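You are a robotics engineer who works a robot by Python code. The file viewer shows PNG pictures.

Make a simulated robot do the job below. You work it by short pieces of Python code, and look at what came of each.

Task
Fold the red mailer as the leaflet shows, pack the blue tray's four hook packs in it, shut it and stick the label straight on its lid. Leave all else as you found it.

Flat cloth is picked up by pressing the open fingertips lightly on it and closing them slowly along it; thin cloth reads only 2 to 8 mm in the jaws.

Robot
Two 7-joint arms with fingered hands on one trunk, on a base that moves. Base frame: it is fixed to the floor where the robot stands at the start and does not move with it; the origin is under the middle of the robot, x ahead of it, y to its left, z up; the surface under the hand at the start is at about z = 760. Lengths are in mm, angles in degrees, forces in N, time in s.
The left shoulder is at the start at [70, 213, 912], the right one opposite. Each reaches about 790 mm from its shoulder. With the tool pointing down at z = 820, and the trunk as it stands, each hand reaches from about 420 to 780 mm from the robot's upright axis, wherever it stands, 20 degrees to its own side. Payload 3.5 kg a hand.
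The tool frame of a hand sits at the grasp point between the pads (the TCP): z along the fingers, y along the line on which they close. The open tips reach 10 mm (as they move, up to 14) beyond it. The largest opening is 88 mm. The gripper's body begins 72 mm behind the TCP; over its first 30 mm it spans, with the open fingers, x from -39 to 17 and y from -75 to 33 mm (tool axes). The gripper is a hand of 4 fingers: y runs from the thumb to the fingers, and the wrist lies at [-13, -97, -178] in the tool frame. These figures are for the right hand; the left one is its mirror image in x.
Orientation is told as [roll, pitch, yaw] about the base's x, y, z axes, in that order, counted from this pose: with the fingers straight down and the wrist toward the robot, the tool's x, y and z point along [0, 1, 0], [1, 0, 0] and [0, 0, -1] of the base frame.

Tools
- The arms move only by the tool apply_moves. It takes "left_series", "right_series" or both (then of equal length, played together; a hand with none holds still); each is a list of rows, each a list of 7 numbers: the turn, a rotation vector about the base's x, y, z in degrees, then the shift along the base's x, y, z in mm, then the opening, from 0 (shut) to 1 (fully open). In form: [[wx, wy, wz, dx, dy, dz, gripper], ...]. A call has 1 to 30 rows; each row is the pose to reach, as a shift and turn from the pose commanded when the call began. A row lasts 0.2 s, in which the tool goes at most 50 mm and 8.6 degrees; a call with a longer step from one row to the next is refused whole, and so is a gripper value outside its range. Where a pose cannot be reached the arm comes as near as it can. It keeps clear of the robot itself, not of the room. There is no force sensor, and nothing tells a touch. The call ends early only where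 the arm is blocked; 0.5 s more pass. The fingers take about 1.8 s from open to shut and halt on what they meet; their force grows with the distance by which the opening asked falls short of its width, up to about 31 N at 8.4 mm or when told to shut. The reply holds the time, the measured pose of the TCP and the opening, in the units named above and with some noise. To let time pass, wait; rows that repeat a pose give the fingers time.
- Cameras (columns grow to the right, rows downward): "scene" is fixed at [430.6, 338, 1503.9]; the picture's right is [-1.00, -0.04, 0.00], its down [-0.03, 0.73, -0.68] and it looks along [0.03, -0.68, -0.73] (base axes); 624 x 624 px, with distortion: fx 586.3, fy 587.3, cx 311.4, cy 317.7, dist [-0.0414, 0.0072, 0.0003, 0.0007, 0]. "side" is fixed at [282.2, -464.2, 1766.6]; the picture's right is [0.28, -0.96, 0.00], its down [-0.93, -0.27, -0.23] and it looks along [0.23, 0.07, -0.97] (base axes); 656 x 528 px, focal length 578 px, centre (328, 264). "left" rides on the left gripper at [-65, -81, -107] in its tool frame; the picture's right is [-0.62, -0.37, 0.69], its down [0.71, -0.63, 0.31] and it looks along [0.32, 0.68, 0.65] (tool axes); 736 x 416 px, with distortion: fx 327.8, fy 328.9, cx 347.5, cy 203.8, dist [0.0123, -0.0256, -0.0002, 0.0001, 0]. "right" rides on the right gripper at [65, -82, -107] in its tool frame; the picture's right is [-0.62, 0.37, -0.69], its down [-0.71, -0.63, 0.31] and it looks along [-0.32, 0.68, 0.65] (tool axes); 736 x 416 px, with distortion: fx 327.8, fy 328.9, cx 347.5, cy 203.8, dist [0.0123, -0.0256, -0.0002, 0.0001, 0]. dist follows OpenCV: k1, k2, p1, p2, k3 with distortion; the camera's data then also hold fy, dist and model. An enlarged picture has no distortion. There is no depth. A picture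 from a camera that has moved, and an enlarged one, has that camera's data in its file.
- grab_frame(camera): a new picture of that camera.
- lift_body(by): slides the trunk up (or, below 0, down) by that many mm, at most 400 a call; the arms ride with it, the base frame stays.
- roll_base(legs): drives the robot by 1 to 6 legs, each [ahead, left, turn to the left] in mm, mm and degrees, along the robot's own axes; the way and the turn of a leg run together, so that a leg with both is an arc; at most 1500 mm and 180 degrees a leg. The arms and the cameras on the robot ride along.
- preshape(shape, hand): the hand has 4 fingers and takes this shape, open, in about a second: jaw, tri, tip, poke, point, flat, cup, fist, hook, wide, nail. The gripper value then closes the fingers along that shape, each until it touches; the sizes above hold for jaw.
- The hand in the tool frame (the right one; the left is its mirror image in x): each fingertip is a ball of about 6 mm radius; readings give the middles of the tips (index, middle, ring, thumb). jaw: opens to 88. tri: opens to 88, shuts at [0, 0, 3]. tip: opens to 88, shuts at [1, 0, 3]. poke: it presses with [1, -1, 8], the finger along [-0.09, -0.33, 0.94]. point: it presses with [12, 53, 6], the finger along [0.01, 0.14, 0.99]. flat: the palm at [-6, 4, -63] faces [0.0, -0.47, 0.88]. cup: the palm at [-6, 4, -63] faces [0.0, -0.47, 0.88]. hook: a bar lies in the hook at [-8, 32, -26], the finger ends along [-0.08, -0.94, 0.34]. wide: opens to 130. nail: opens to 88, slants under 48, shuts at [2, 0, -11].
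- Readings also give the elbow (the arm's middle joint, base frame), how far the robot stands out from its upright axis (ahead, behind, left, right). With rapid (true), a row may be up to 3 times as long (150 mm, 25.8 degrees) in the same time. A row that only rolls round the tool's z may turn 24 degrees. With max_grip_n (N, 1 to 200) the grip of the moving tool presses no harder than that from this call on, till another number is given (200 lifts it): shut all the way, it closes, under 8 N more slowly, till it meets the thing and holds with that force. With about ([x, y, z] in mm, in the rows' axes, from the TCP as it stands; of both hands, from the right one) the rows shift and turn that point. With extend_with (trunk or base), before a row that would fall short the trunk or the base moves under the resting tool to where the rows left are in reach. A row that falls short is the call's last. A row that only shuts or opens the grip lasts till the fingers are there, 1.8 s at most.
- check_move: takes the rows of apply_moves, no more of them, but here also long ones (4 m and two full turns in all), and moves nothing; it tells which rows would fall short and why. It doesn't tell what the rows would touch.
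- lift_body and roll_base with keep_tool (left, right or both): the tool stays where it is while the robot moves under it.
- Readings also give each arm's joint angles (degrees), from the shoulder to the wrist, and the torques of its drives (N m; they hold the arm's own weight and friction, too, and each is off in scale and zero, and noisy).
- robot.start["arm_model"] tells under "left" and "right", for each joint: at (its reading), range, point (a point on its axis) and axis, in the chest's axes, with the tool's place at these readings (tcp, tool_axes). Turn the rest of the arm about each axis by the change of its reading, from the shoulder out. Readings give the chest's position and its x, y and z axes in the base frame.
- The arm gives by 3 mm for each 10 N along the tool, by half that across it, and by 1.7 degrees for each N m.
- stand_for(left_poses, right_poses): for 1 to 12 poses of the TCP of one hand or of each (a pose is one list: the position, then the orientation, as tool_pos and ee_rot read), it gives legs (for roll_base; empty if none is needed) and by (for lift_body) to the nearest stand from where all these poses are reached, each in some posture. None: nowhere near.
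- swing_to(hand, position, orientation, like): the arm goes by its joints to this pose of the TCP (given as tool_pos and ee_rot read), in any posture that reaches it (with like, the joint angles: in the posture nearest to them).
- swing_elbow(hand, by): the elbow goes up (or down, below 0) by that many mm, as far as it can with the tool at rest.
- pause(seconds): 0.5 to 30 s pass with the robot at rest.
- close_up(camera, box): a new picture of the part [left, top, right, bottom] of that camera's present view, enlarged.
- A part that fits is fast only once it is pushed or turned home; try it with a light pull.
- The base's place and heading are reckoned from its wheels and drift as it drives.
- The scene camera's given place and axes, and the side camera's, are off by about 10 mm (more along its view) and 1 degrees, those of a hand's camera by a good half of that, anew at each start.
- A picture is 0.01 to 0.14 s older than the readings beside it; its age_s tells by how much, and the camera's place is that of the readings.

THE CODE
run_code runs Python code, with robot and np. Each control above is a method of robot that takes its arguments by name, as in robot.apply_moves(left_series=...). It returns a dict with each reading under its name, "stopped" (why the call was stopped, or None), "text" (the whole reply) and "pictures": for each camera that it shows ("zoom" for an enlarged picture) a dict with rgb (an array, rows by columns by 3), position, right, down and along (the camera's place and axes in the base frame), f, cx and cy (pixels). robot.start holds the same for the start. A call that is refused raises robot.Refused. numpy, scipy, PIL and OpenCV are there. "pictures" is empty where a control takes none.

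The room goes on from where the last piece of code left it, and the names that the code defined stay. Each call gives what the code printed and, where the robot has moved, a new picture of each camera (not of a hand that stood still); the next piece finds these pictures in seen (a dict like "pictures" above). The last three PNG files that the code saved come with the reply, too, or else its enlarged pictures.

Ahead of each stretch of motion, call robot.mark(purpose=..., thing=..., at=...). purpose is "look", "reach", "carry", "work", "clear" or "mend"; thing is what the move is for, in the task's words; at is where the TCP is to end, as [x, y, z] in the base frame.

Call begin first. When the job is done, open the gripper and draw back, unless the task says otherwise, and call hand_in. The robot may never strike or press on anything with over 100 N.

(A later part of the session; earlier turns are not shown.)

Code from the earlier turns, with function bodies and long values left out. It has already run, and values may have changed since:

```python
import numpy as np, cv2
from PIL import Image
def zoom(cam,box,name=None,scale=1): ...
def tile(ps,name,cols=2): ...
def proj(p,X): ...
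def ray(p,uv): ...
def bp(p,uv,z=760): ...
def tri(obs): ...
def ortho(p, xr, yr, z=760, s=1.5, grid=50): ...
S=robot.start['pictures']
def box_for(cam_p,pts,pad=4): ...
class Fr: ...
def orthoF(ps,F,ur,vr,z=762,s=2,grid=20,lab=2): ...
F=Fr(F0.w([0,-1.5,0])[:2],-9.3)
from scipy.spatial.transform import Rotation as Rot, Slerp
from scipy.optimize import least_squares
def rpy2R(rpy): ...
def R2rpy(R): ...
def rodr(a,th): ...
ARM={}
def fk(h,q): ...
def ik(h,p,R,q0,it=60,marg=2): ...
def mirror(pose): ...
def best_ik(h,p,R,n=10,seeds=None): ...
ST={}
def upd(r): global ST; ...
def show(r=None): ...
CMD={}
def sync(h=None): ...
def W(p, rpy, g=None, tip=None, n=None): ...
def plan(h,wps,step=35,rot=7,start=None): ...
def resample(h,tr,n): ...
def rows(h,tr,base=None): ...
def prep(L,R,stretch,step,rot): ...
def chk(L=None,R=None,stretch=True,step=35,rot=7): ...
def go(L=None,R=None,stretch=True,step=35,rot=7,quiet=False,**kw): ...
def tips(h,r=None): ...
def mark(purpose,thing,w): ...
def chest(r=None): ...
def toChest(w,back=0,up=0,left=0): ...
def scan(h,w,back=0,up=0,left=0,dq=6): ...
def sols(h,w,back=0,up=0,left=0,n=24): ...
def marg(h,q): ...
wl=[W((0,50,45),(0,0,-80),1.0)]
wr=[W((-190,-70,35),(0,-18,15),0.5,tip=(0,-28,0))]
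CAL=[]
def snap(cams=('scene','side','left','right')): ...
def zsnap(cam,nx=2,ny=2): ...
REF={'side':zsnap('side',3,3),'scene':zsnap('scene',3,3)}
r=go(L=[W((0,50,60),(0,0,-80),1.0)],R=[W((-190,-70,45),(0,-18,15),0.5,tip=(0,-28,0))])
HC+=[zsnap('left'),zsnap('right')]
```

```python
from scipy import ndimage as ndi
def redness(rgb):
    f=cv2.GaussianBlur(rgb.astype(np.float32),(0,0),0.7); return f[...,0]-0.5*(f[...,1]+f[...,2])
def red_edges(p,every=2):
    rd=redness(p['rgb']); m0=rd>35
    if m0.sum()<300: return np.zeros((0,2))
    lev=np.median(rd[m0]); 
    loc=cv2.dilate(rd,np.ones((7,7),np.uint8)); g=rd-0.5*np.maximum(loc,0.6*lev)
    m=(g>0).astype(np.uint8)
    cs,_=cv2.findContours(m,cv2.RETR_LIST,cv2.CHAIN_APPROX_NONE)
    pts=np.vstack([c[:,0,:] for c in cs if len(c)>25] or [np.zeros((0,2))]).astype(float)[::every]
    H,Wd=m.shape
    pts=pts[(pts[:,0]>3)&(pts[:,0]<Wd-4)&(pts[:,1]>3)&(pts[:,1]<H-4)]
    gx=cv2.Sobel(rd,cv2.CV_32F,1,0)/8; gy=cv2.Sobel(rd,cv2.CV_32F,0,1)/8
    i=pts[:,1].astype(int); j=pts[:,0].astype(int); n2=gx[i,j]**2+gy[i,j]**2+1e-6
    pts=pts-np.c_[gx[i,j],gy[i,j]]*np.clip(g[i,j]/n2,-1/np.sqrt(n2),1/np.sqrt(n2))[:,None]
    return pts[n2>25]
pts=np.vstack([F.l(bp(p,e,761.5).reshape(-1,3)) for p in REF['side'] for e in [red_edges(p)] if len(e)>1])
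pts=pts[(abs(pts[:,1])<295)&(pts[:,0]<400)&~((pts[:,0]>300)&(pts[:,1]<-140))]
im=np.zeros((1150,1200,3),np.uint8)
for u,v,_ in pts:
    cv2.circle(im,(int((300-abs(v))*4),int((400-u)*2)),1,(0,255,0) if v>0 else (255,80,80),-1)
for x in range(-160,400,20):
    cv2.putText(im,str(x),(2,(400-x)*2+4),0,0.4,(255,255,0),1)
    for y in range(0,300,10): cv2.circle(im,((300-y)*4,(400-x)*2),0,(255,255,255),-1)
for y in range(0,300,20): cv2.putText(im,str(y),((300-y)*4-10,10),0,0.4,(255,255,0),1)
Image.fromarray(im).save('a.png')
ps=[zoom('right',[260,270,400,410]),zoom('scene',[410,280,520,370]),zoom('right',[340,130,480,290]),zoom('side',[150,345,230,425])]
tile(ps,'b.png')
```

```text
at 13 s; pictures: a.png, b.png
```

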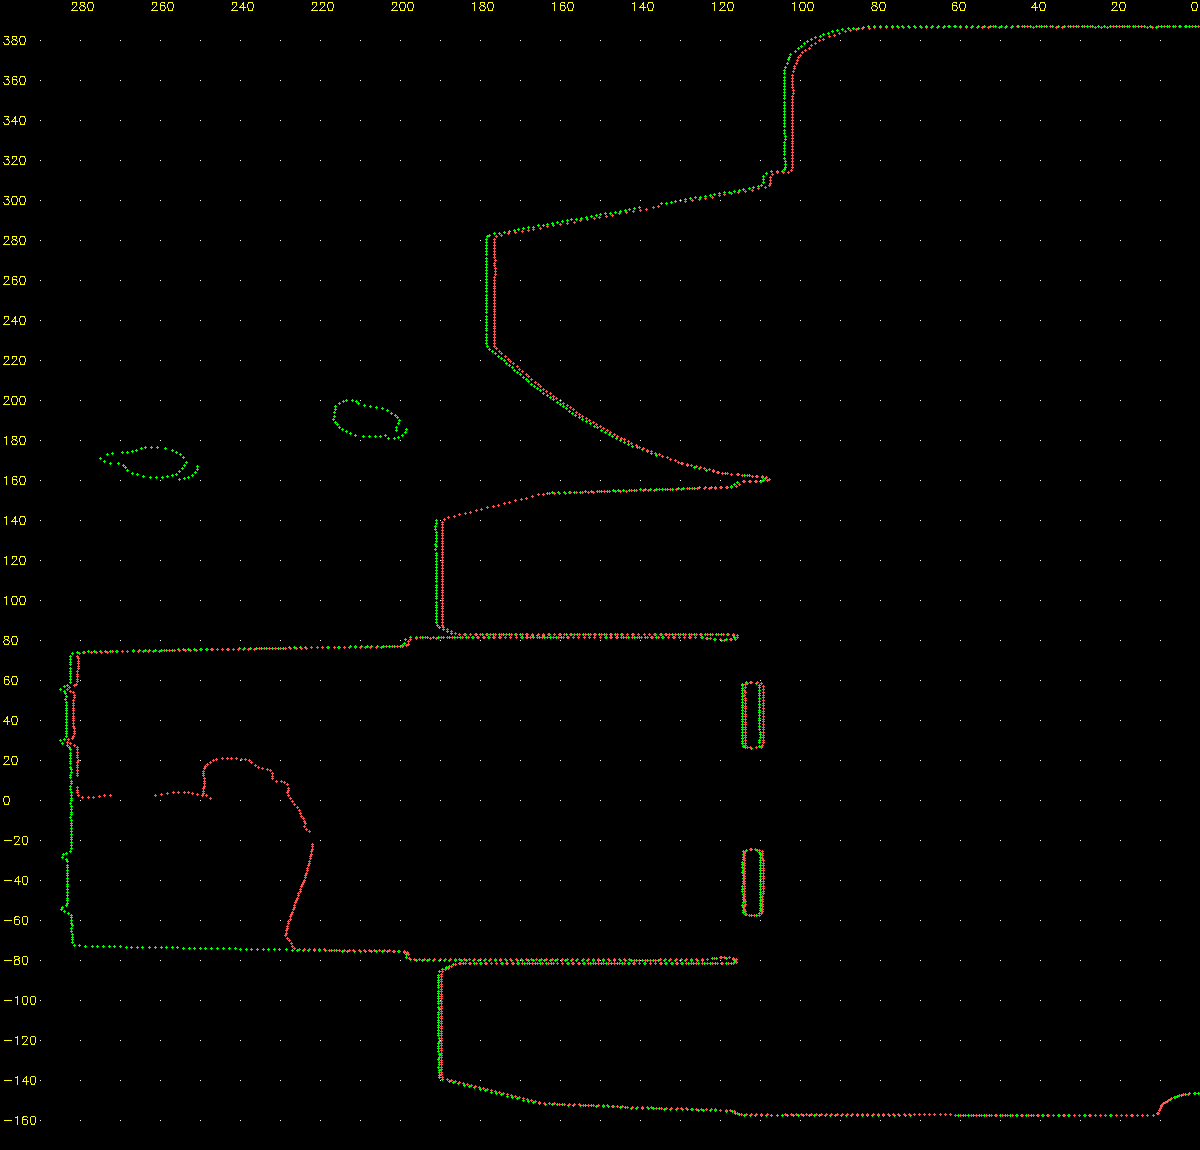

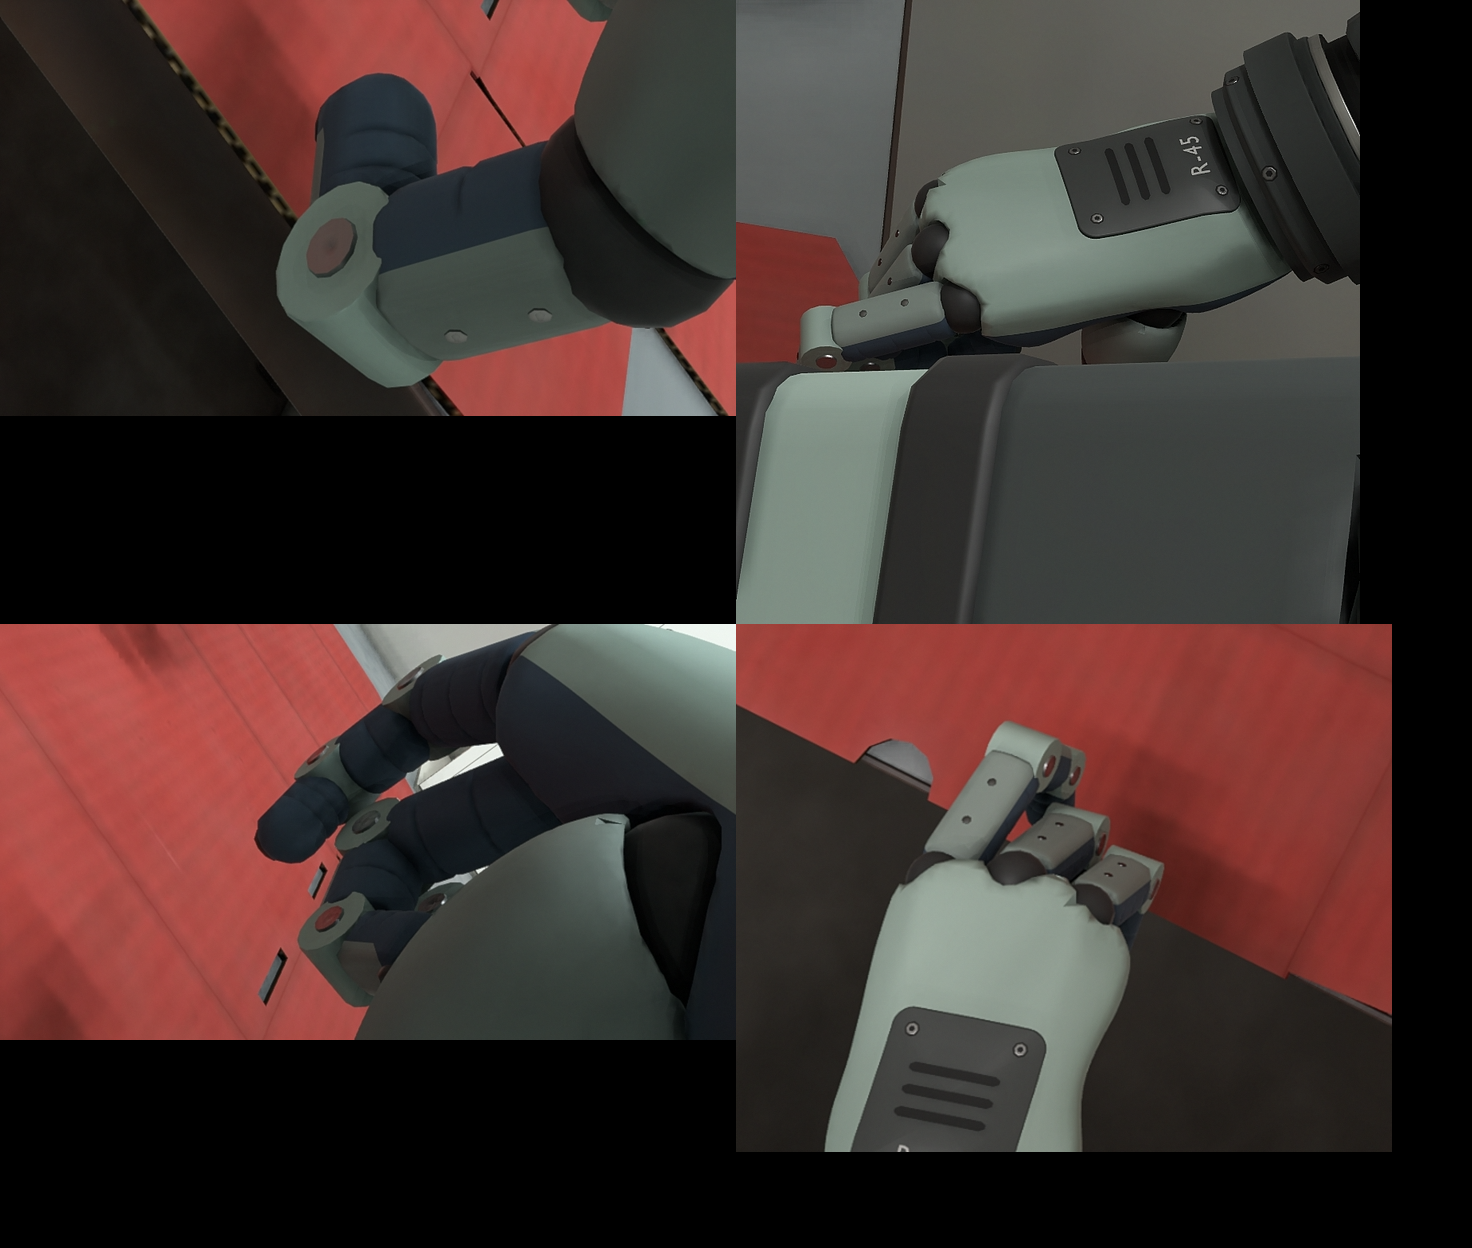

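```python
from scipy.spatial import cKDTree
half=[[(387,0),(387,82)],[(365,103),(316,103)],[(307,108.3),(282,177.5),(226.5,177.5),(210,168),(198,160),(186,150),(176.5,140),(169.5,130),(164,120)],
[(157,117),(153.3,164),(140.3,190.3),(87,190.3)],[(77,200),(74,281.5),(60,281.5)],[(24,281.5),(-23,281.5)],[(-59,281.5),(-72.7,281.5),(-75.7,200)],[(-85.5,190.3),(-139,190.3),(-152,164),(-155.5,117)],[(-157.5,115),(-157.5,11)],
[(26,109.7),(59,109.7),(59,114.2),(26,114.2),(26,109.7)],[(-24.5,109.7),(-57.5,109.7),(-57.5,114.2),(-24.5,114.2),(-24.5,109.7)],[(82.3,122),(82.3,186)],[(-80.8,122),(-80.8,186)]]
TP=[];TN=[]
for pl in half:
    pl=np.array(pl,float)-[0.7,0]
    for a,b in zip(pl[:-1],pl[1:]):
        n=int(np.linalg.norm(b-a)*2)+1; t=(b-a)/np.linalg.norm(b-a)
        for s in np.linspace(0,1,n):
            q=a+(b-a)*s
            TP+= [q,q*[1,-1]]; TN+=[[-t[1],t[0]],[-t[1],-t[0]]]
TP=np.array(TP);TN=np.array(TN);tree=cKDTree(TP)
cams=['side','scene','left','right']
def corr(p,d):
    C=np.array([p['right'],p['down'],p['along']]).T; C=Rot.from_matrix(C).as_matrix()
    C2=C@Rot.from_rotvec(np.radians(d[3:])).as_matrix()
    q=dict(p); q['position']=p['position']+C@d[:3]; q['right'],q['down'],q['along']=C2.T; return q
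obs=[]
for grp in [REF['side'],REF['scene']]+HC:
    for p in grp:
        e=red_edges(p,every=6)
        if len(e)>5: obs.append((p,e,cams.index(p['cam'])))
def local(x,p,e,ci):
    q=corr(p,x[5+6*ci:11+6*ci]); X=bp(q,e,761.5+x[3]).reshape(-1,3)
    Fx=Fr(F.o[:2]+x[:2],F.ang+x[2]); d=X-q['position']; dist=np.linalg.norm(d,axis=1)
    return Fx.l(X)[:,:2]/(1+x[4]/100),dist*dist/np.abs(d[:,2])/p['f']
sig=np.r_[50,50,5,5,3,[8,8,12,.7,.7,.7]*2,[3,3,4,.4,.4,.4]*2]
x=np.zeros(29)
for gate in (25,15,8,5,3,2,2):
    ms=[]
    for p,e,ci in obs:
        L,px=local(x,p,e,ci); d,i=tree.query(L); ok=(d<gate)&(px<4)&(np.abs(np.sum((L-TP[i])*TN[i],1))>d-0.4)
        ms.append((ok,i))
    def res(x):
        o=[]
        for (p,e,ci),(ok,i) in zip(obs,ms):
            if ok.sum()<2: continue
            L,px=local(x,p,e[ok],ci); o.append(np.sum((L-TP[i[ok]])*TN[i[ok]],1)/(3*np.hypot(0.4,px*0.6)))
        return np.r_[np.concatenate(o),x/sig]
    for _ in range(2):
        sol=least_squares(res,x,loss='soft_l1',f_scale=max(0.5,gate/6),max_nfev=8); x=sol.x
    print(gate,len(sol.fun),np.std(sol.fun[:-29]).round(3),x[:5].round(2))
print(x[5:].reshape(4,6).round(2)); sd=np.sqrt(np.diag(np.linalg.inv(sol.jac.T@sol.jac))); print(sd[:5].round(2)); print(sd[5:].reshape(4,6).round(2))
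for (p,e,ci),(ok,i) in zip(obs,ms):
    if ci>1 and ok.sum()>2:
        L,px=local(x,p,e[ok],ci); print(cams[ci],ok.sum(),len(e),np.std(np.sum((L-TP[i[ok]])*TN[i[ok]],1)).round(2))
```

```text
25 2480 2.682 [ 0.97 -1.74 -0.02  3.77  0.46]
15 2449 0.96 [ 0.76 -0.6   0.21  1.93 -0.04]
8 2419 0.496 [ 0.94 -0.37  0.25  1.09 -0.18]
5 2394 0.347 [ 0.98 -0.27  0.26  0.83 -0.2 ]
3 2371 0.279 [ 0.98 -0.26  0.26  0.65 -0.19]
2 2361 0.265 [ 0.99 -0.24  0.27  0.59 -0.19]
2 2361 0.265 [ 0.99 -0.24  0.27  0.59 -0.19]
[[-0.18 -5.19  0.06 -0.22  0.03 -0.24]
 [ 7.93  8.   -4.4   0.14  0.18 -1.14]
 [ 3.85 -1.26 -4.57  0.06 -0.03  0.19]
 [ 0.21  5.02  8.43  0.59 -0.04  0.14]]
[0.44 0.36 0.14 2.05 0.15]
[[2.28 2.74 2.64 0.13 0.12 0.14]
 [1.37 1.87 2.07 0.07 0.11 0.11]
 [1.6  0.82 1.29 0.12 0.09 0.1 ]
 [2.1  1.07 0.79 0.13 0.11 0.08]]
left 83 97 0.34
left 154 229 0.49
right 161 184 0.38
right 121 278 0.5
left 59 455 0.27
left 13 208 0.13
left 105 130 0.45
left 133 188 0.61
right 125 182 0.35
right 49 88 0.2
right 74 183 0.34
at 13 s; pictures: none, as the robot has not moved
```

```python
XC=x.copy()
def cc(p,cam=None):
    cam=cam or p['cam']; ci=cams.index(cam); q=corr(p,XC[5+6*ci:11+6*ci]); q['cam']=cam; return q
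def tipsW(h,r=None):
    r=r or ST; return np.array(r[h+'_fingertips'])@rpy2R(r[h+'_ee_rot']).T+np.array(r[h+'_tool_pos'])
def zoomAt(cam,Xw,half):
    full=robot.grab_frame(camera=cam)['pictures'][cam]; H,Wd=full['rgb'].shape[:2]
    uv=proj(cc(full,cam),np.array(Xw)); hw=half*Wd/H
    c=np.clip(uv,[hw,half],[Wd-hw,H-half])
    p=zoom(cam,[c[0]-hw,c[1]-half,c[0]+hw,c[1]+half]); p['cam']=cam; return p
def drawballs(p,Xs,rad=6,raw=True):
    im=p['rgb'].copy()
    for q,col in ([(p,(255,255,0))] if raw else [])+[(cc(p),(0,255,255))]:
        for X in Xs:
            d=X-q['position']; n=d/np.linalg.norm(d); a=np.cross(n,[0,0,1]); a/=np.linalg.norm(a); b=np.cross(n,a)
            th=np.linspace(0,2*np.pi,40); uv=proj(q,X+rad*(np.cos(th)[:,None]*a+np.sin(th)[:,None]*b))
            if d@q['along']>0 and np.abs(uv).max()<5000: cv2.polylines(im,[np.round(uv).astype(np.int32)],True,col,1,cv2.LINE_AA)
    return im
TR=tipsW('right');TL=tipsW('left')
Z=[zoomAt('right',TR[3],45),zoomAt('right',TR[0],35),zoomAt('right',TL[0],35),zoomAt('left',TL[3],45),zoomAt('left',TL[1],35),zoomAt('side',TL[1],40),zoomAt('scene',TL[3],45),zoomAt('side',TR[0],40)]
tile([drawballs(p,np.vstack([TR[[0,3]],TL])) for p in Z[:6]],'a.png')
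tile([drawballs(p,np.vstack([TR[[0,3]],TL])) for p in Z[6:]],'b.png')
```

```text
at 13 s; pictures: a.png, b.png
```

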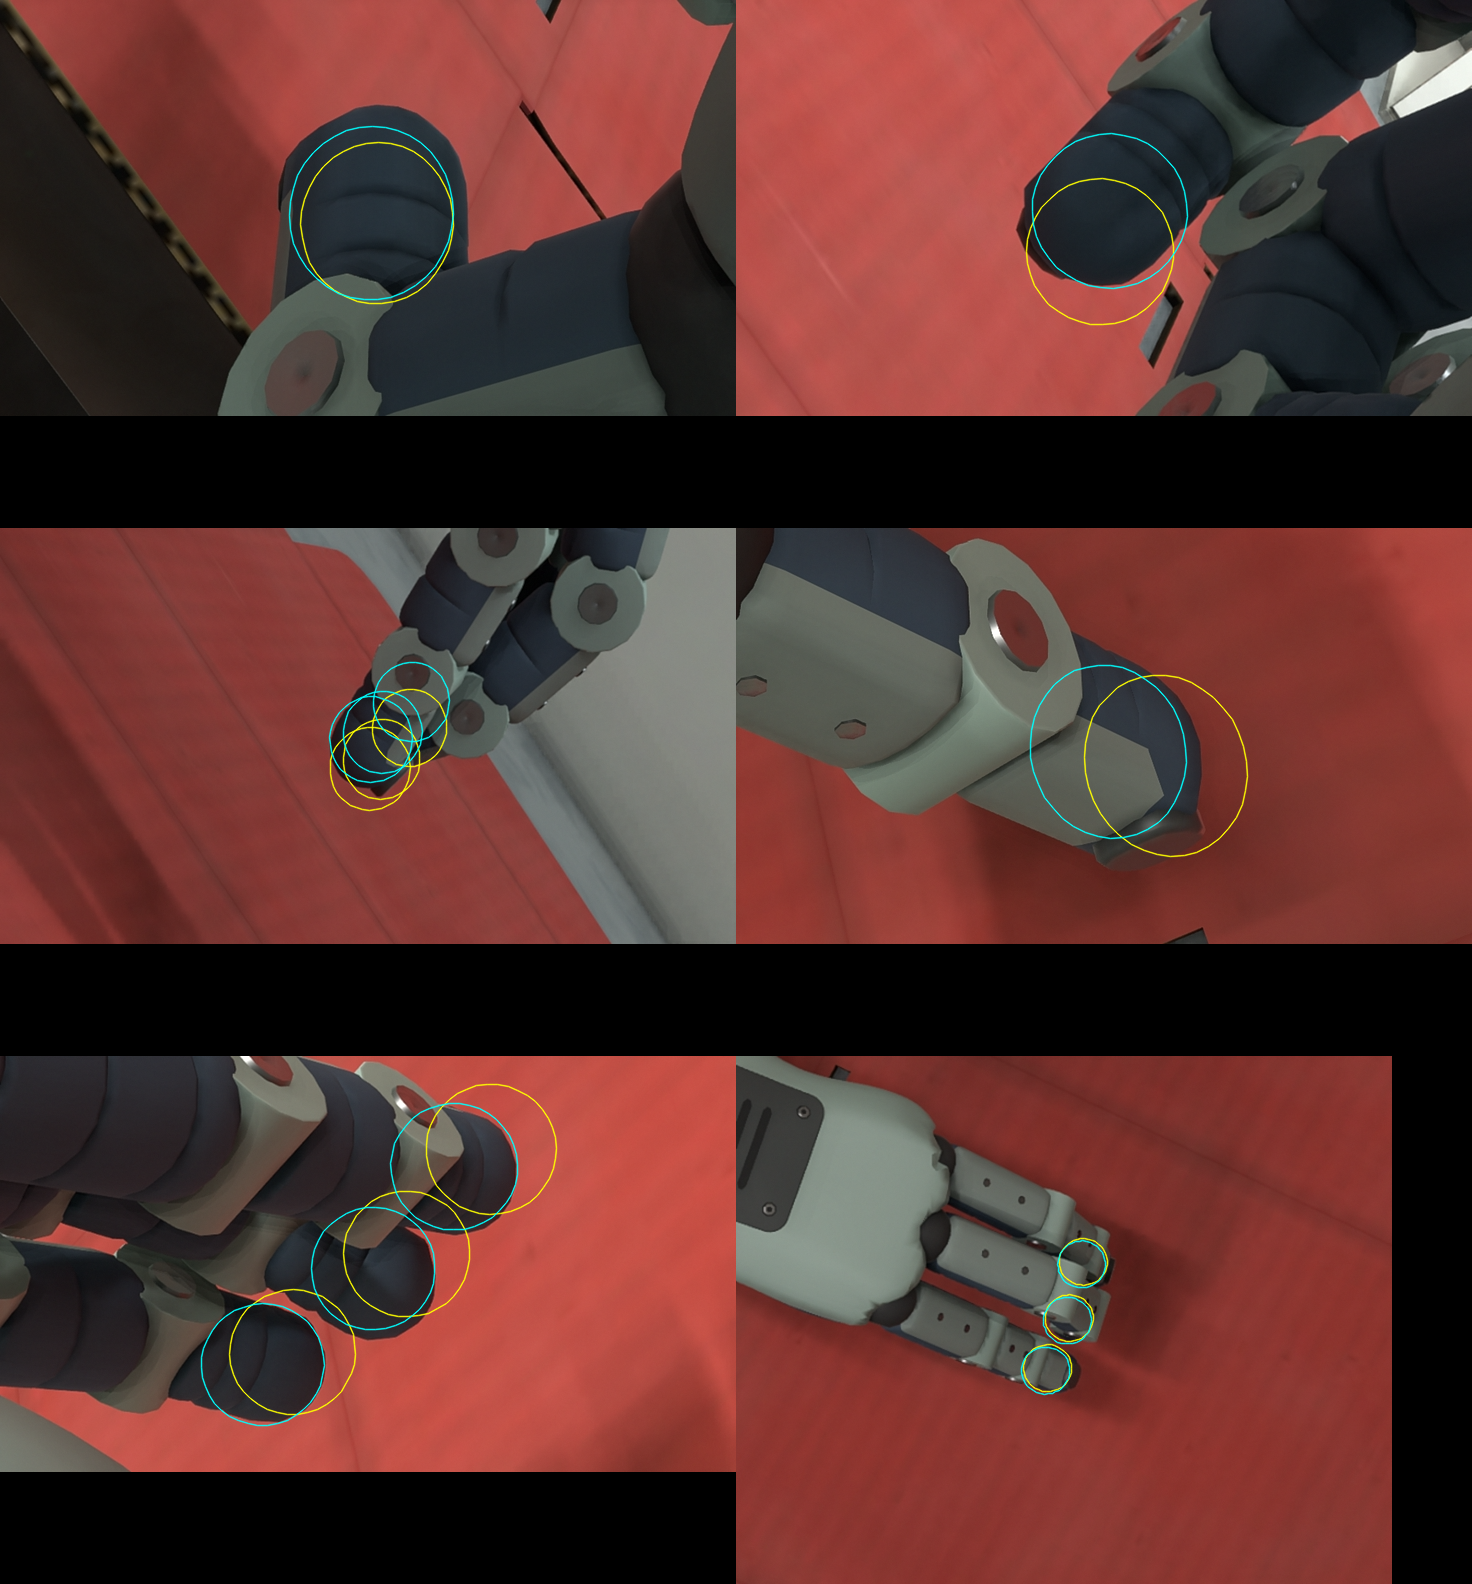

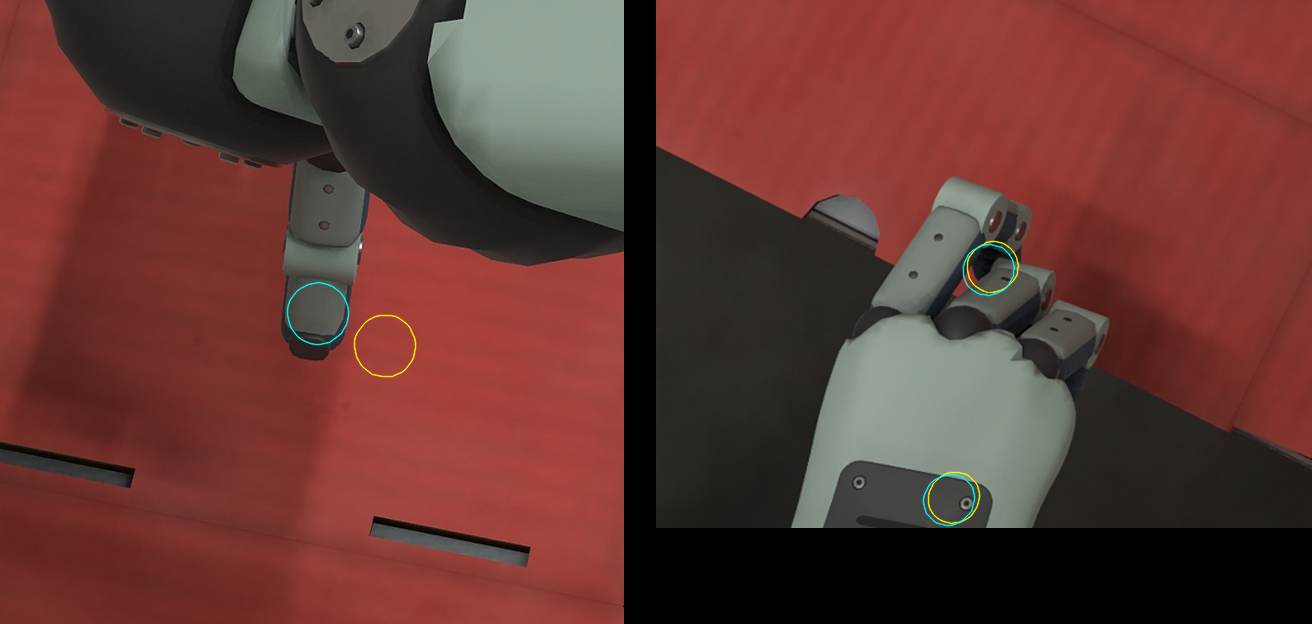

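```python
F=Fr(F.o[:2]+XC[:2],F.ang+XC[2]); ZT=760.3; FT=Fr(F.o[:2],F.ang)
import re
_go=go
TH=(-0.4,-29.6,-11.7)
wl=[W((0,47,14),(0,0,-80)),W((0,47,6),(0,0,-80),n=2),W((-15,47,6),(0,0,-80),n=3)]
wr=[W((-200,-70,10),(0,-22,12),tip=TH,n=3),W((-196,-70,-10),(0,-25,12),tip=TH,n=3)]
chk(L=wl,R=wr)
tq0=np.array(ST['left_joint torques'])
mark('work','red mailer: hold it and slide its front edge over the table edge',wl[-1])
r=go(L=wl,R=wr)
print(r['left_fingertips'],tips('left').round(1),tips('right').round(1),r['left_joint torques'],tq0)
```

```text
7 rows: right hand would fall short: row 3, 4, 5, 6, 7 (row 3: the arm would meet the robot's body; short by 10.0 mm and 1.0 degrees; another posture of the arm reaches the last pose; with extend_with the robot looks for a place from which the rows are in reach)
left fingertips at the last pose, as now bent (base frame): [[402.0, -202.0, 764.0], [416.0, -202.0, 763.0], [430.0, -202.0, 766.0], [405.0, -102.0, 765.0]]
right fingertips at the last pose, as now bent (base frame): [[261.0, -238.0, 775.0], [221.0, -247.0, 788.0], [217.0, -261.0, 792.0], [210.0, -241.0, 751.0]]
!! None ['right hand out of reach, approached as far as the arm can: row 3 (row 3: joint 2, 5 at its end (1 is at the shoulder); short by 10.0 mm and 1.0 degrees)', "left joints allow a turn about the tool's z of: [30.0, -130.0]", "right joints allow a turn about the tool's z of: [0.0, 0.0]"]
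SHORT {'left': (array([12.36872247, -0.44823372,  5.6       ]), np.float64(0.41375229323285745)), 'right': (array([-4.0119247 ,  1.73379433, 34.09430056]), np.float64(4.8439377410419615))}
left F [-2.7 48.5 11.6] [ -0.1  -0.4 -80. ] w 88.0 jaw q [100.8, 7.4, 25.4, 62.4, -12.8, -33.9, -75.5]
right F [-169.2  -61.9   26. ] [ -0.2 -20.3  13.2] w 44.3 nail q [107.1, -22.9, 26.8, 131.6, 82.7, 66.2, 73.4]
t 14.4 stopped None
[[-5.3, 49.3, 2.1], [10.0, 51.4, 2.5], [23.3, 49.9, -0.3], [-0.5, -49.4, 0.7]] [[  0.7  -1.    9.9]
 [ 16.1  -0.4   9.4]
 [ 28.9   3.4  12.2]
 [-11.8  97.1  10.6]] [[-147.   -57.2   46.2]
 [-183.4  -71.1   62.5]
 [-185.5  -87.7   67.7]
 [-200.1  -69.6   26.7]] [15.18, 0.23, 1.67, -2.02, -0.54, -0.03, -0.08] [17.27  0.78  2.46 -3.38 -0.82  0.17 -0.04]
at 14 s; pictures: scene, right, left, side
```

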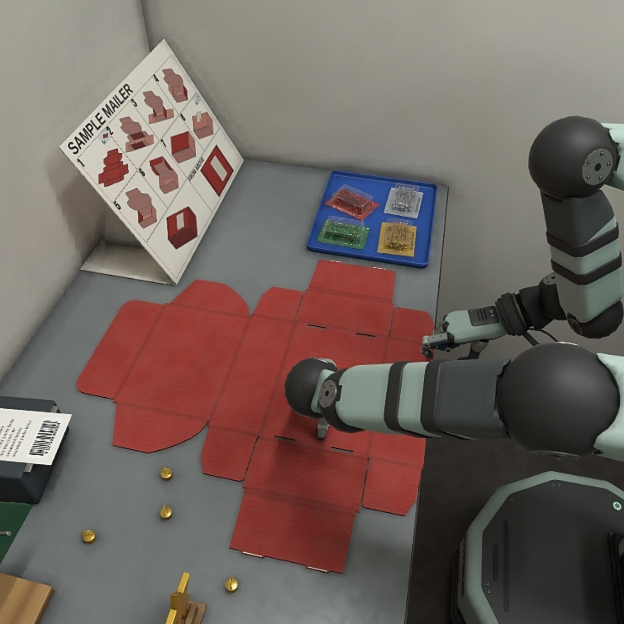

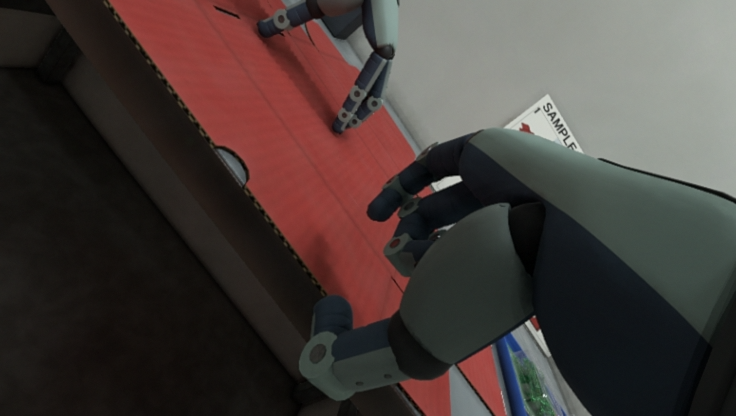

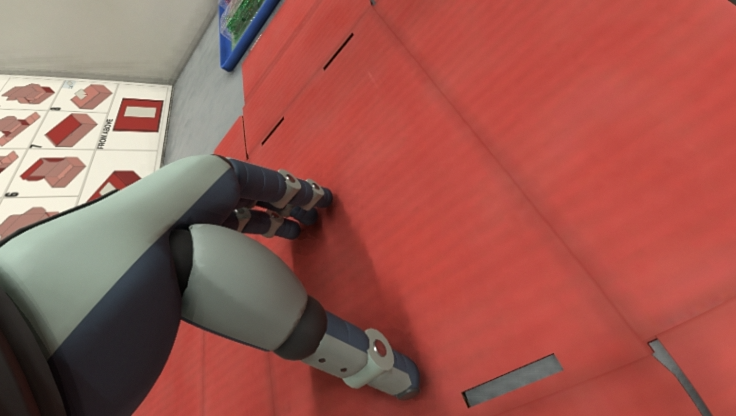

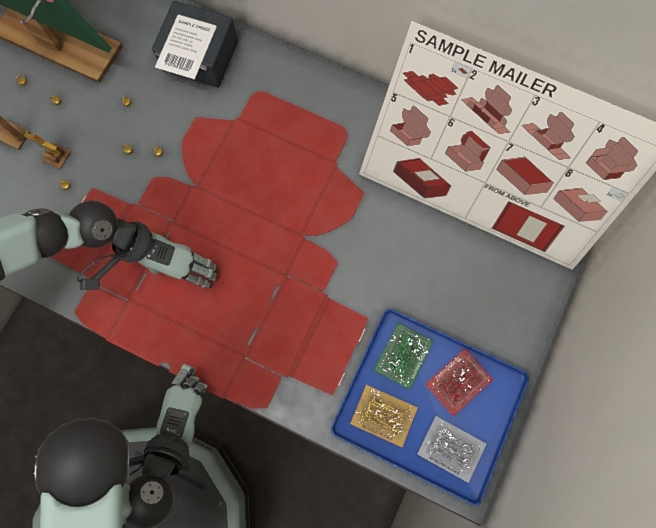

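```python
sync('right'); CMD['left'][0]=W((0,47,9.5),(0,0,-80))['p']
def family(h,w,q0,back=0,up=0,stepd=4,nmax=120):
    p,R=toChest(w,back,up); m=ARM[h]; sv=m['rng'].copy(); m['rng']=np.array([[-400,400]]*7,float); m['rng'][3]=[0,175]
    q,e=ik(h,p,R,q0,it=100); out=[]
    if e<1:
        prev=None
        for k in range(nmax):
            P,RR,pts,axs=fk(h,q); J=np.vstack([np.cross(axs,P-pts).T,200*axs.T]); n=np.linalg.svd(J)[2][-1]
            if prev is not None and n@prev<0: n=-n
            prev=n; q,e=ik(h,p,R,q+n*stepd*3); qq=(q+180)%360-180; out.append((qq,fk(h,q)[2]))
    m['rng']=sv
    return [(marg(h,q),q,pts) for q,pts in out]
def famprint(h,w,q0=None,**k):
    fam=family(h,w,q0 if q0 is not None else ST[h+'_joint angles'],**k); seen_=set()
    for m,q,pts in fam:
        key=tuple(np.round(q/22).astype(int)[[4,6]])
        if m>0 and key not in seen_: seen_.add(key); print('  ',int(m),np.round(q),'elbow',np.round(pts[3]),'j5',np.round(pts[4]))
for rpy in [(0,-20,0),(0,-20,12),(0,-20,25),(0,-20,40)]:
    print(rpy); famprint('right',W((-185,-70,-6),rpy,tip=TH))
for rpy in [(0,-20,0),(0,-20,12),(0,-20,25),(0,-20,40)]:
    print(rpy); chk(R=[W((-185,-70,-6),rpy,tip=TH)])
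```

```text
(0, -20, 0)
   4 [-11.  -3. 143. 123. -55.  46. 148.] elbow [  36. -180. -293.] j5 [ 213.  -63. -221.]
   10 [ -6.   3. 137. 123. -61.  48. 152.] elbow [  56. -208. -296.] j5 [ 213.  -65. -225.]
   4 [  9.  17. 117. 121. -79.  54. 161.] elbow [ 127. -272. -284.] j5 [ 214.  -71. -235.]
   0 [100. -21.  29. 121.  84.  56.  73.] elbow [338. -93.  23.] j5 [ 255.  -33. -175.]
(0, -20, 12)
   3 [  14.   33.  114.  125.  -49.   59. -168.] elbow [ 144. -349. -251.] j5 [ 225. -141. -243.]
   8 [  21.   35.  106.  125.  -52.   61. -164.] elbow [ 166. -361. -236.] j5 [ 227. -146. -243.]
   17 [  34.   39.   90.  124.  -57.   63. -155.] elbow [ 208. -374. -205.] j5 [ 233. -155. -243.]
   20 [  55.   38.   65.  124.  -62.   68. -139.] elbow [ 265. -373. -152.] j5 [ 244. -168. -240.]
   19 [  73.   32.   44.  124.  -60.   72. -119.] elbow [ 312. -352.  -93.] j5 [ 261. -182. -228.]
   19 [  83.   28.   35.  125.  -52.   74. -102.] elbow [ 332. -334.  -56.] j5 [ 275. -187. -213.]
   19 [ 86.  26.  32. 125. -46.  75. -93.] elbow [ 338. -327.  -40.] j5 [ 282. -187. -205.]
   18 [ 92.  23.  30. 126. -32.  76. -75.] elbow [ 345. -315.  -15.] j5 [ 293. -183. -187.]
   17 [ 96.  20.  32. 126.  -7.  76. -50.] elbow [ 351. -300.    8.] j5 [ 306. -166. -164.]
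   18 [ 98.  16.  35. 126.  18.  76. -25.] elbow [ 356. -279.   20.] j5 [ 310. -140. -149.]
   18 [ 99.  12.  37. 125.  34.  76.  -8.] elbow [ 360. -258.   24.] j5 [ 309. -119. -144.]
   19 [100.   2.  35. 124.  55.  74.  20.] elbow [ 363. -208.   31.] j5 [ 298.  -88. -146.]
   19 [101.  -2.  33. 124.  59.  73.  29.] elbow [ 361. -184.   35.] j5 [ 291.  -79. -149.]
   14 [103.  -8.  30. 124.  61.  71.  38.] elbow [ 356. -156.   41.] j5 [ 285.  -72. -154.]
(0, -20, 25)
   5 [   2.   33.  141.  126.    1.   52. -148.] elbow [  99. -356. -257.] j5 [ 251. -194. -229.]
   18 [  13.   41.  126.  126.   -7.   53. -139.] elbow [ 139. -390. -226.] j5 [ 257. -200. -224.]
   18 [  27.   47.  109.  126.  -13.   53. -132.] elbow [ 176. -408. -194.] j5 [ 262. -204. -220.]
   18 [  55.   48.   75.  126.  -23.   55. -118.] elbow [ 242. -414. -129.] j5 [ 273. -209. -212.]
   18 [  82.   38.   42.  125.  -34.   57. -102.] elbow [ 306. -379.  -56.] j5 [ 285. -211. -201.]
   18 [ 87.  34.  35. 125. -37.  58. -97.] elbow [ 321. -362.  -36.] j5 [ 289. -211. -197.]
   19 [102.   8.  10. 125. -47.  64. -72.] elbow [ 360. -250.   35.] j5 [ 308. -203. -177.]
   10 [107. -13.  -4. 124. -48.  69. -47.] elbow [ 351. -148.   59.] j5 [ 319. -184. -159.]
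(0, -20, 40)
(0, -20, 0)
2 rows: right hand would fall short: row 1, 2 (row 1: the arm would meet the robot's body; short by 14.0 mm and 5.0 degrees; another posture of the arm reaches the last pose; with extend_with the robot looks for a place from which the rows are in reach)
right fingertips at the last pose, as now bent (base frame): [[275.0, -252.0, 775.0], [235.0, -253.0, 791.0], [228.0, -266.0, 796.0], [222.0, -244.0, 755.0]]
(0, -20, 12)
2 rows: every row is in reach
right fingertips at the last pose, as now bent (base frame): [[276.0, -241.0, 775.0], [237.0, -250.0, 791.0], [233.0, -264.0, 796.0], [222.0, -243.0, 755.0]]
(0, -20, 25)
2 rows: right hand would fall short: row 1 (row 1: the arm would meet the robot's body; short by 6.0 mm and 2.0 degrees; another posture of the arm reaches the last pose; with extend_with the robot looks for a place from which the rows are in reach)
right fingertips at the last pose, as now bent (base frame): [[273.0, -229.0, 775.0], [238.0, -246.0, 791.0], [237.0, -261.0, 796.0], [222.0, -243.0, 755.0]]
(0, -20, 40)
4 rows: right hand would fall short: row 1 (row 1: joint 2 at its end (1 is at the shoulder); short by 3.0 mm and 3.0 degrees; another posture of the arm reaches the last pose; with extend_with the robot looks for a place from which the rows are in reach)
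right fingertips at the last pose, as now bent (base frame): [[268.0, -216.0, 775.0], [238.0, -242.0, 791.0], [241.0, -256.0, 796.0], [222.0, -243.0, 755.0]]
at 14 s; pictures: scene, side
```

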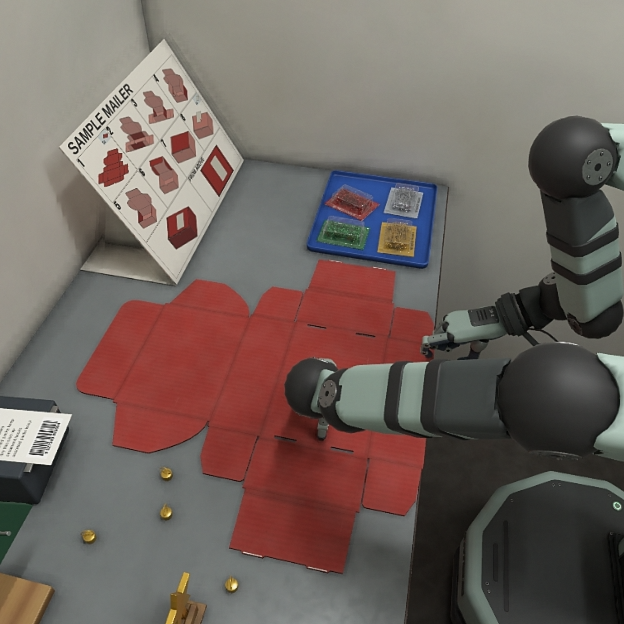

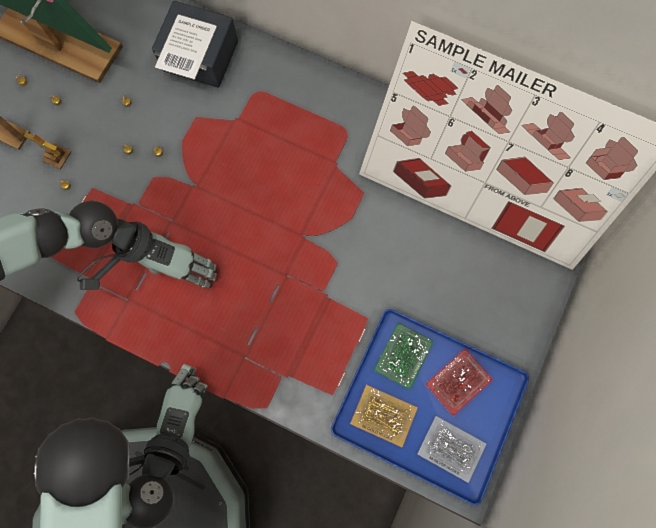

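```python
import io,contextlib
def chk(L=None,R=None,stretch=True,step=35,rot=7,quiet=False):
    T,n=prep(L,R,stretch,step,rot)
    idx=list(range(n)) if n<=30 else [int(round(x)) for x in np.linspace(0,n-1,30)]
    r=robot.check_move(**{h+'_series':rows(h,[T[h][i] for i in idx]) for h in T})
    ok='every row is in reach' in r['text'] and 'short' not in r['text']
    if not (quiet and ok): print(n,'rows:','\n'.join(l for l in r['text'].split('\n') if 'fingertips' not in l))
    return ok
class Short(Exception): pass
def go(L=None,R=None,stretch=True,step=35,rot=7,quiet=False,force=False,**kw):
    if not force and not chk(L,R,stretch,step,rot,quiet=True): raise Short('not in reach; nothing moved')
    T,n=prep(L,R,stretch,step,rot); k=int(np.ceil(n/30)); m=int(np.ceil(n/k))
    for i in range(0,n,m):
        r=upd(robot.apply_moves(**{h+'_series':rows(h,T[h][i:i+m]) for h in T},**kw))
        for h in T: CMD[h]=list(T[h][min(i+m,n)-1])
        err={h:(np.array(r[h+'_tool_pos'])-CMD[h][0],np.degrees(Rot.from_matrix(rpy2R(r[h+'_ee_rot'])@CMD[h][1].T).magnitude())) for h in T}
        extra=[l for l in r['text'].split('\n') if l.split(':')[0] not in robot.start and 'joints allow' not in l]
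        if r['stopped'] or extra: print('!!',r['stopped'],extra)
        if r['stopped'] or any('out of reach' in l for l in extra) or any(np.linalg.norm(e[0])>15 or e[1]>8 for e in err.values()):
            print('SHORT',err); show(); raise Short('ended short')
    if not quiet:
        show(); print('err',{h:(np.round(e[0]@F.R,1).tolist(),round(float(e[1]),1)) for h,e in err.items()})
    return r
def arc(c,ang,rad,off=0.):
    # point in the fold plane: along the panel (rad) and off its outer face (off); c=(crease, z, sign of the flat direction)
    a=np.radians(ang); return c[0]+c[2]*(rad*np.cos(a)+off*np.sin(a)), c[1]+rad*np.sin(a)-off*np.cos(a)
wl=[W((0,47,7),(0,0,-80),n=1),W((-15,47,7),(0,0,-80),n=3)]
wr=[W((-188,-70,-6),(0,-20,12),tip=TH,n=3)]
cf=(-94,2.5,-1)
def frontpath(angs):
    out=[]
    for a in angs:
        u,z=arc(cf,a,np.interp(a,[0,30,60,130],[75,70,64,62]),7.5)
        out.append(W((u,-70,z),(0,np.interp(a,[0,60,90,130],[-20,-20,-12,0]),12),tip=TH,n=1))
    return out
chk(R=wr+frontpath(range(0,131,10)))
mark('work','red mailer: hold it and slide its front edge over the table edge',wl[-1])
r=go(L=wl,R=wr)
print(r['left_fingertips'],tips('left').round(1),tips('right').round(1),r['left_joint torques'],tq0)
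```

```text
17 rows: every row is in reach
left F [-14.   47.7  11.3] [  0.1  -0.6 -79.9] w 87.9 jaw q [103.0, 8.2, 24.9, 68.0, -12.9, -30.3, -76.0]
right F [-156.4  -66.1   -3.7] [ -0.  -20.2  11.9] w 44.3 nail q [103.5, -16.4, 26.4, 125.1, 70.9, 69.0, 55.6]
t 15.7 stopped None
err {'left': ([1.0, 0.7, 4.3], 0.6), 'right': ([0.5, -3.1, 3.2], 0.2)}
[[-5.3, 49.3, 2.1], [8.9, 50.7, 3.2], [23.3, 49.9, -0.3], [-0.5, -49.4, 0.7]] [[-10.6  -1.8   9.7]
 [  3.7  -0.7   8.6]
 [ 17.7   2.7  12.2]
 [-23.2  96.2  10.1]] [[-134.1  -61.9   16.5]
 [-170.7  -75.    32.8]
 [-173.1  -91.6   38. ]
 [-187.5  -73.    -2.9]] [13.88, -0.82, 1.14, -1.51, -0.15, -0.58, -0.03] [17.27  0.78  2.46 -3.38 -0.82  0.17 -0.04]
at 16 s; pictures: scene, right, left, side
```

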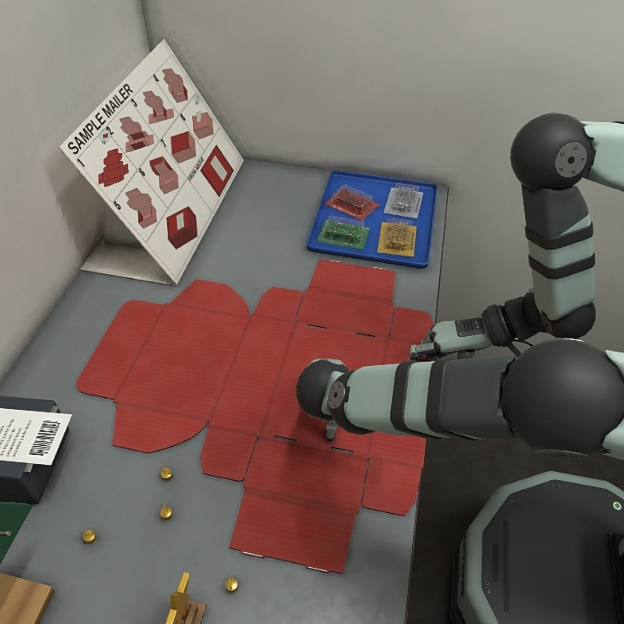

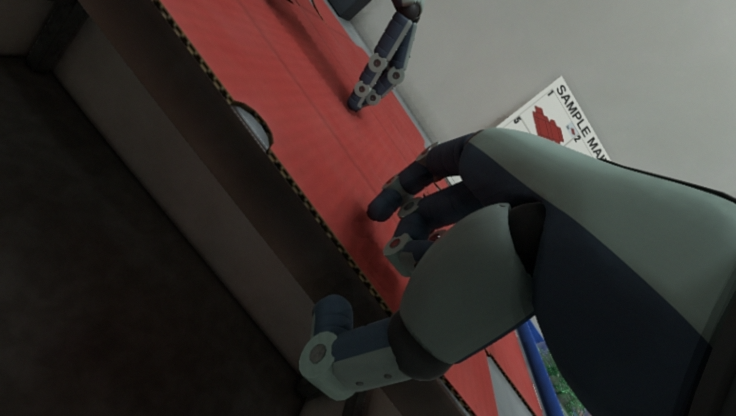

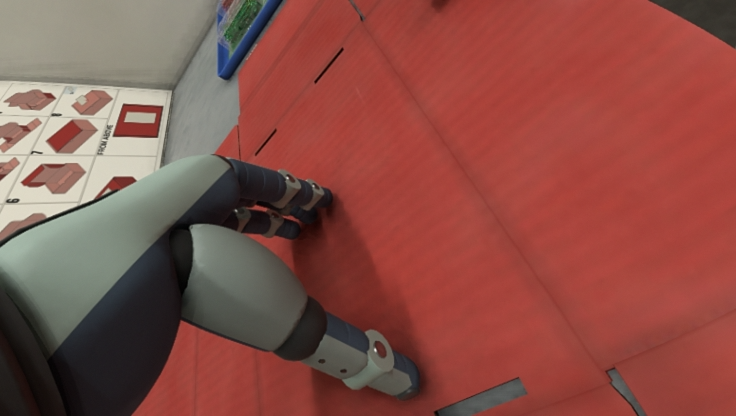

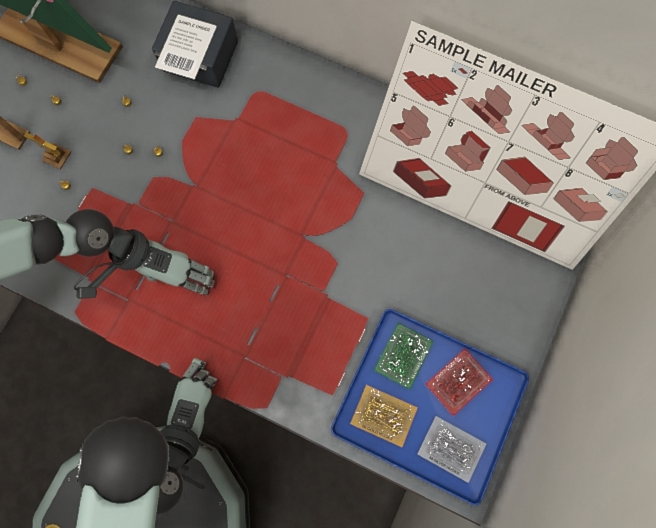

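```python
sync('right')
def Wp(p,Fx=None): return (Fx or F).w(np.array(p,float)+[0,0,ZT])
def drawlines(p,lines,col=(0,255,255),Fx=None,im=None):
    im=p['rgb'].copy() if im is None else im; q=cc(p)
    for L in lines:
        L=np.array(L,float); P=np.vstack([np.linspace(a,b,12) for a,b in zip(L[:-1],L[1:])]); X=Wp(P,Fx)
        ok=((X-q['position'])@q['along'])>15
        uv=proj(q,X)
        for a,b,o1,o2 in zip(uv[:-1],uv[1:],ok[:-1],ok[1:]):
            if o1 and o2 and max(np.abs(a).max(),np.abs(b).max())<3000: cv2.line(im,tuple(np.round(a*16).astype(int)),tuple(np.round(b*16).astype(int)),col,1,cv2.LINE_AA,4)
    return im
z1=zoomAt('right',Wp([-155,0,0]),45); z2=zoomAt('side',Wp([-155,-140,0]),45); z3=zoomAt('scene',Wp([-155,140,0]),52)
lines=[[(-158,-115,1.5),(-158,115,1.5)]]; l2=[[(-154,-250,0),(-154,-170,0)],[(-154,250,0),(-154,170,0)],[(-154,-4,0),(-154,4,0)]]
tile([drawlines(z,l2,(255,255,0),im=drawlines(z,lines)) for z in (z1,z2,z3)]+[z1],'a.png')
```

```text
at 16 s; pictures: a.png
```

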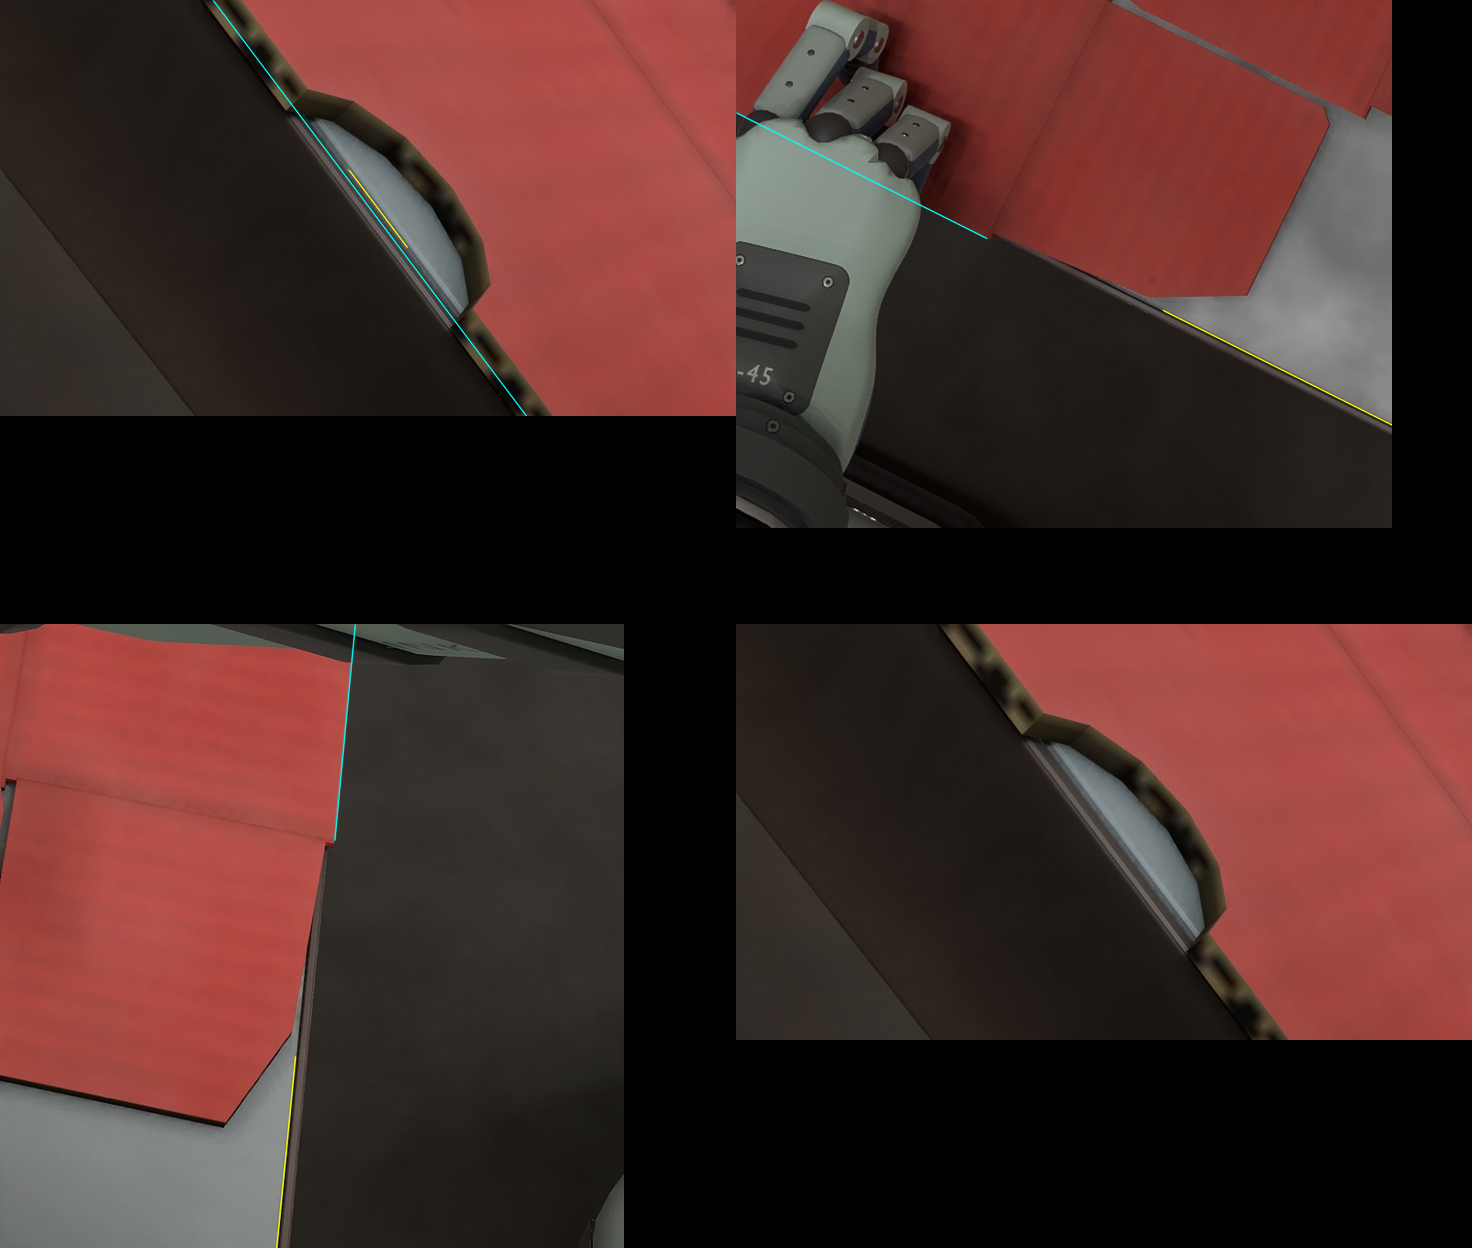

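```python
cf=(-79,1.5,-1)
o=(0,-20,12)
wr=[W((-169,-70,-5),o,tip=TH,n=1),W((-162.5,-70,-4.5),o,tip=TH,n=2),W((-162.3,-70,1),o,tip=TH,n=2),W((-160.3,-70,5.5),o,tip=TH,n=1),W((-156,-70,10),o,tip=TH,n=1),W((-149,-70,18),o,tip=TH,n=1)]
mark('work','red mailer front wall',wr[-1])
r=go(R=wr); print(tips('right').round(1),r['right_fingertips'],r['left_joint torques'])
```

```text
left F [-14.7  45.6  12.7] [  0.2  -0.8 -80. ] w 87.4 jaw q [102.7, 8.2, 25.0, 67.6, -13.1, -30.5, -76.1]
right F [-118.4  -61.1   13.6] [  0.  -20.1  11.8] w 43.6 nail q [113.2, -9.7, 23.3, 122.6, 34.8, 64.0, 20.2]
t 17.8 stopped None
err {'right': ([-0.5, 1.9, -3.5], 0.2)}
[[ -96.1  -57.    33.7]
 [-132.6  -70.    50.1]
 [-135.1  -86.6   55.3]
 [-147.2  -67.1   15.5]] [[-0.5, 28.3, -11.1], [-5.8, -2.2, -39.7], [-21.5, -5.9, -46.6], [0.1, -26.9, -11.9]] [13.53, 0.48, 0.13, -0.69, 0.4, -0.27, -0.09]
at 18 s; pictures: scene, right, side
```

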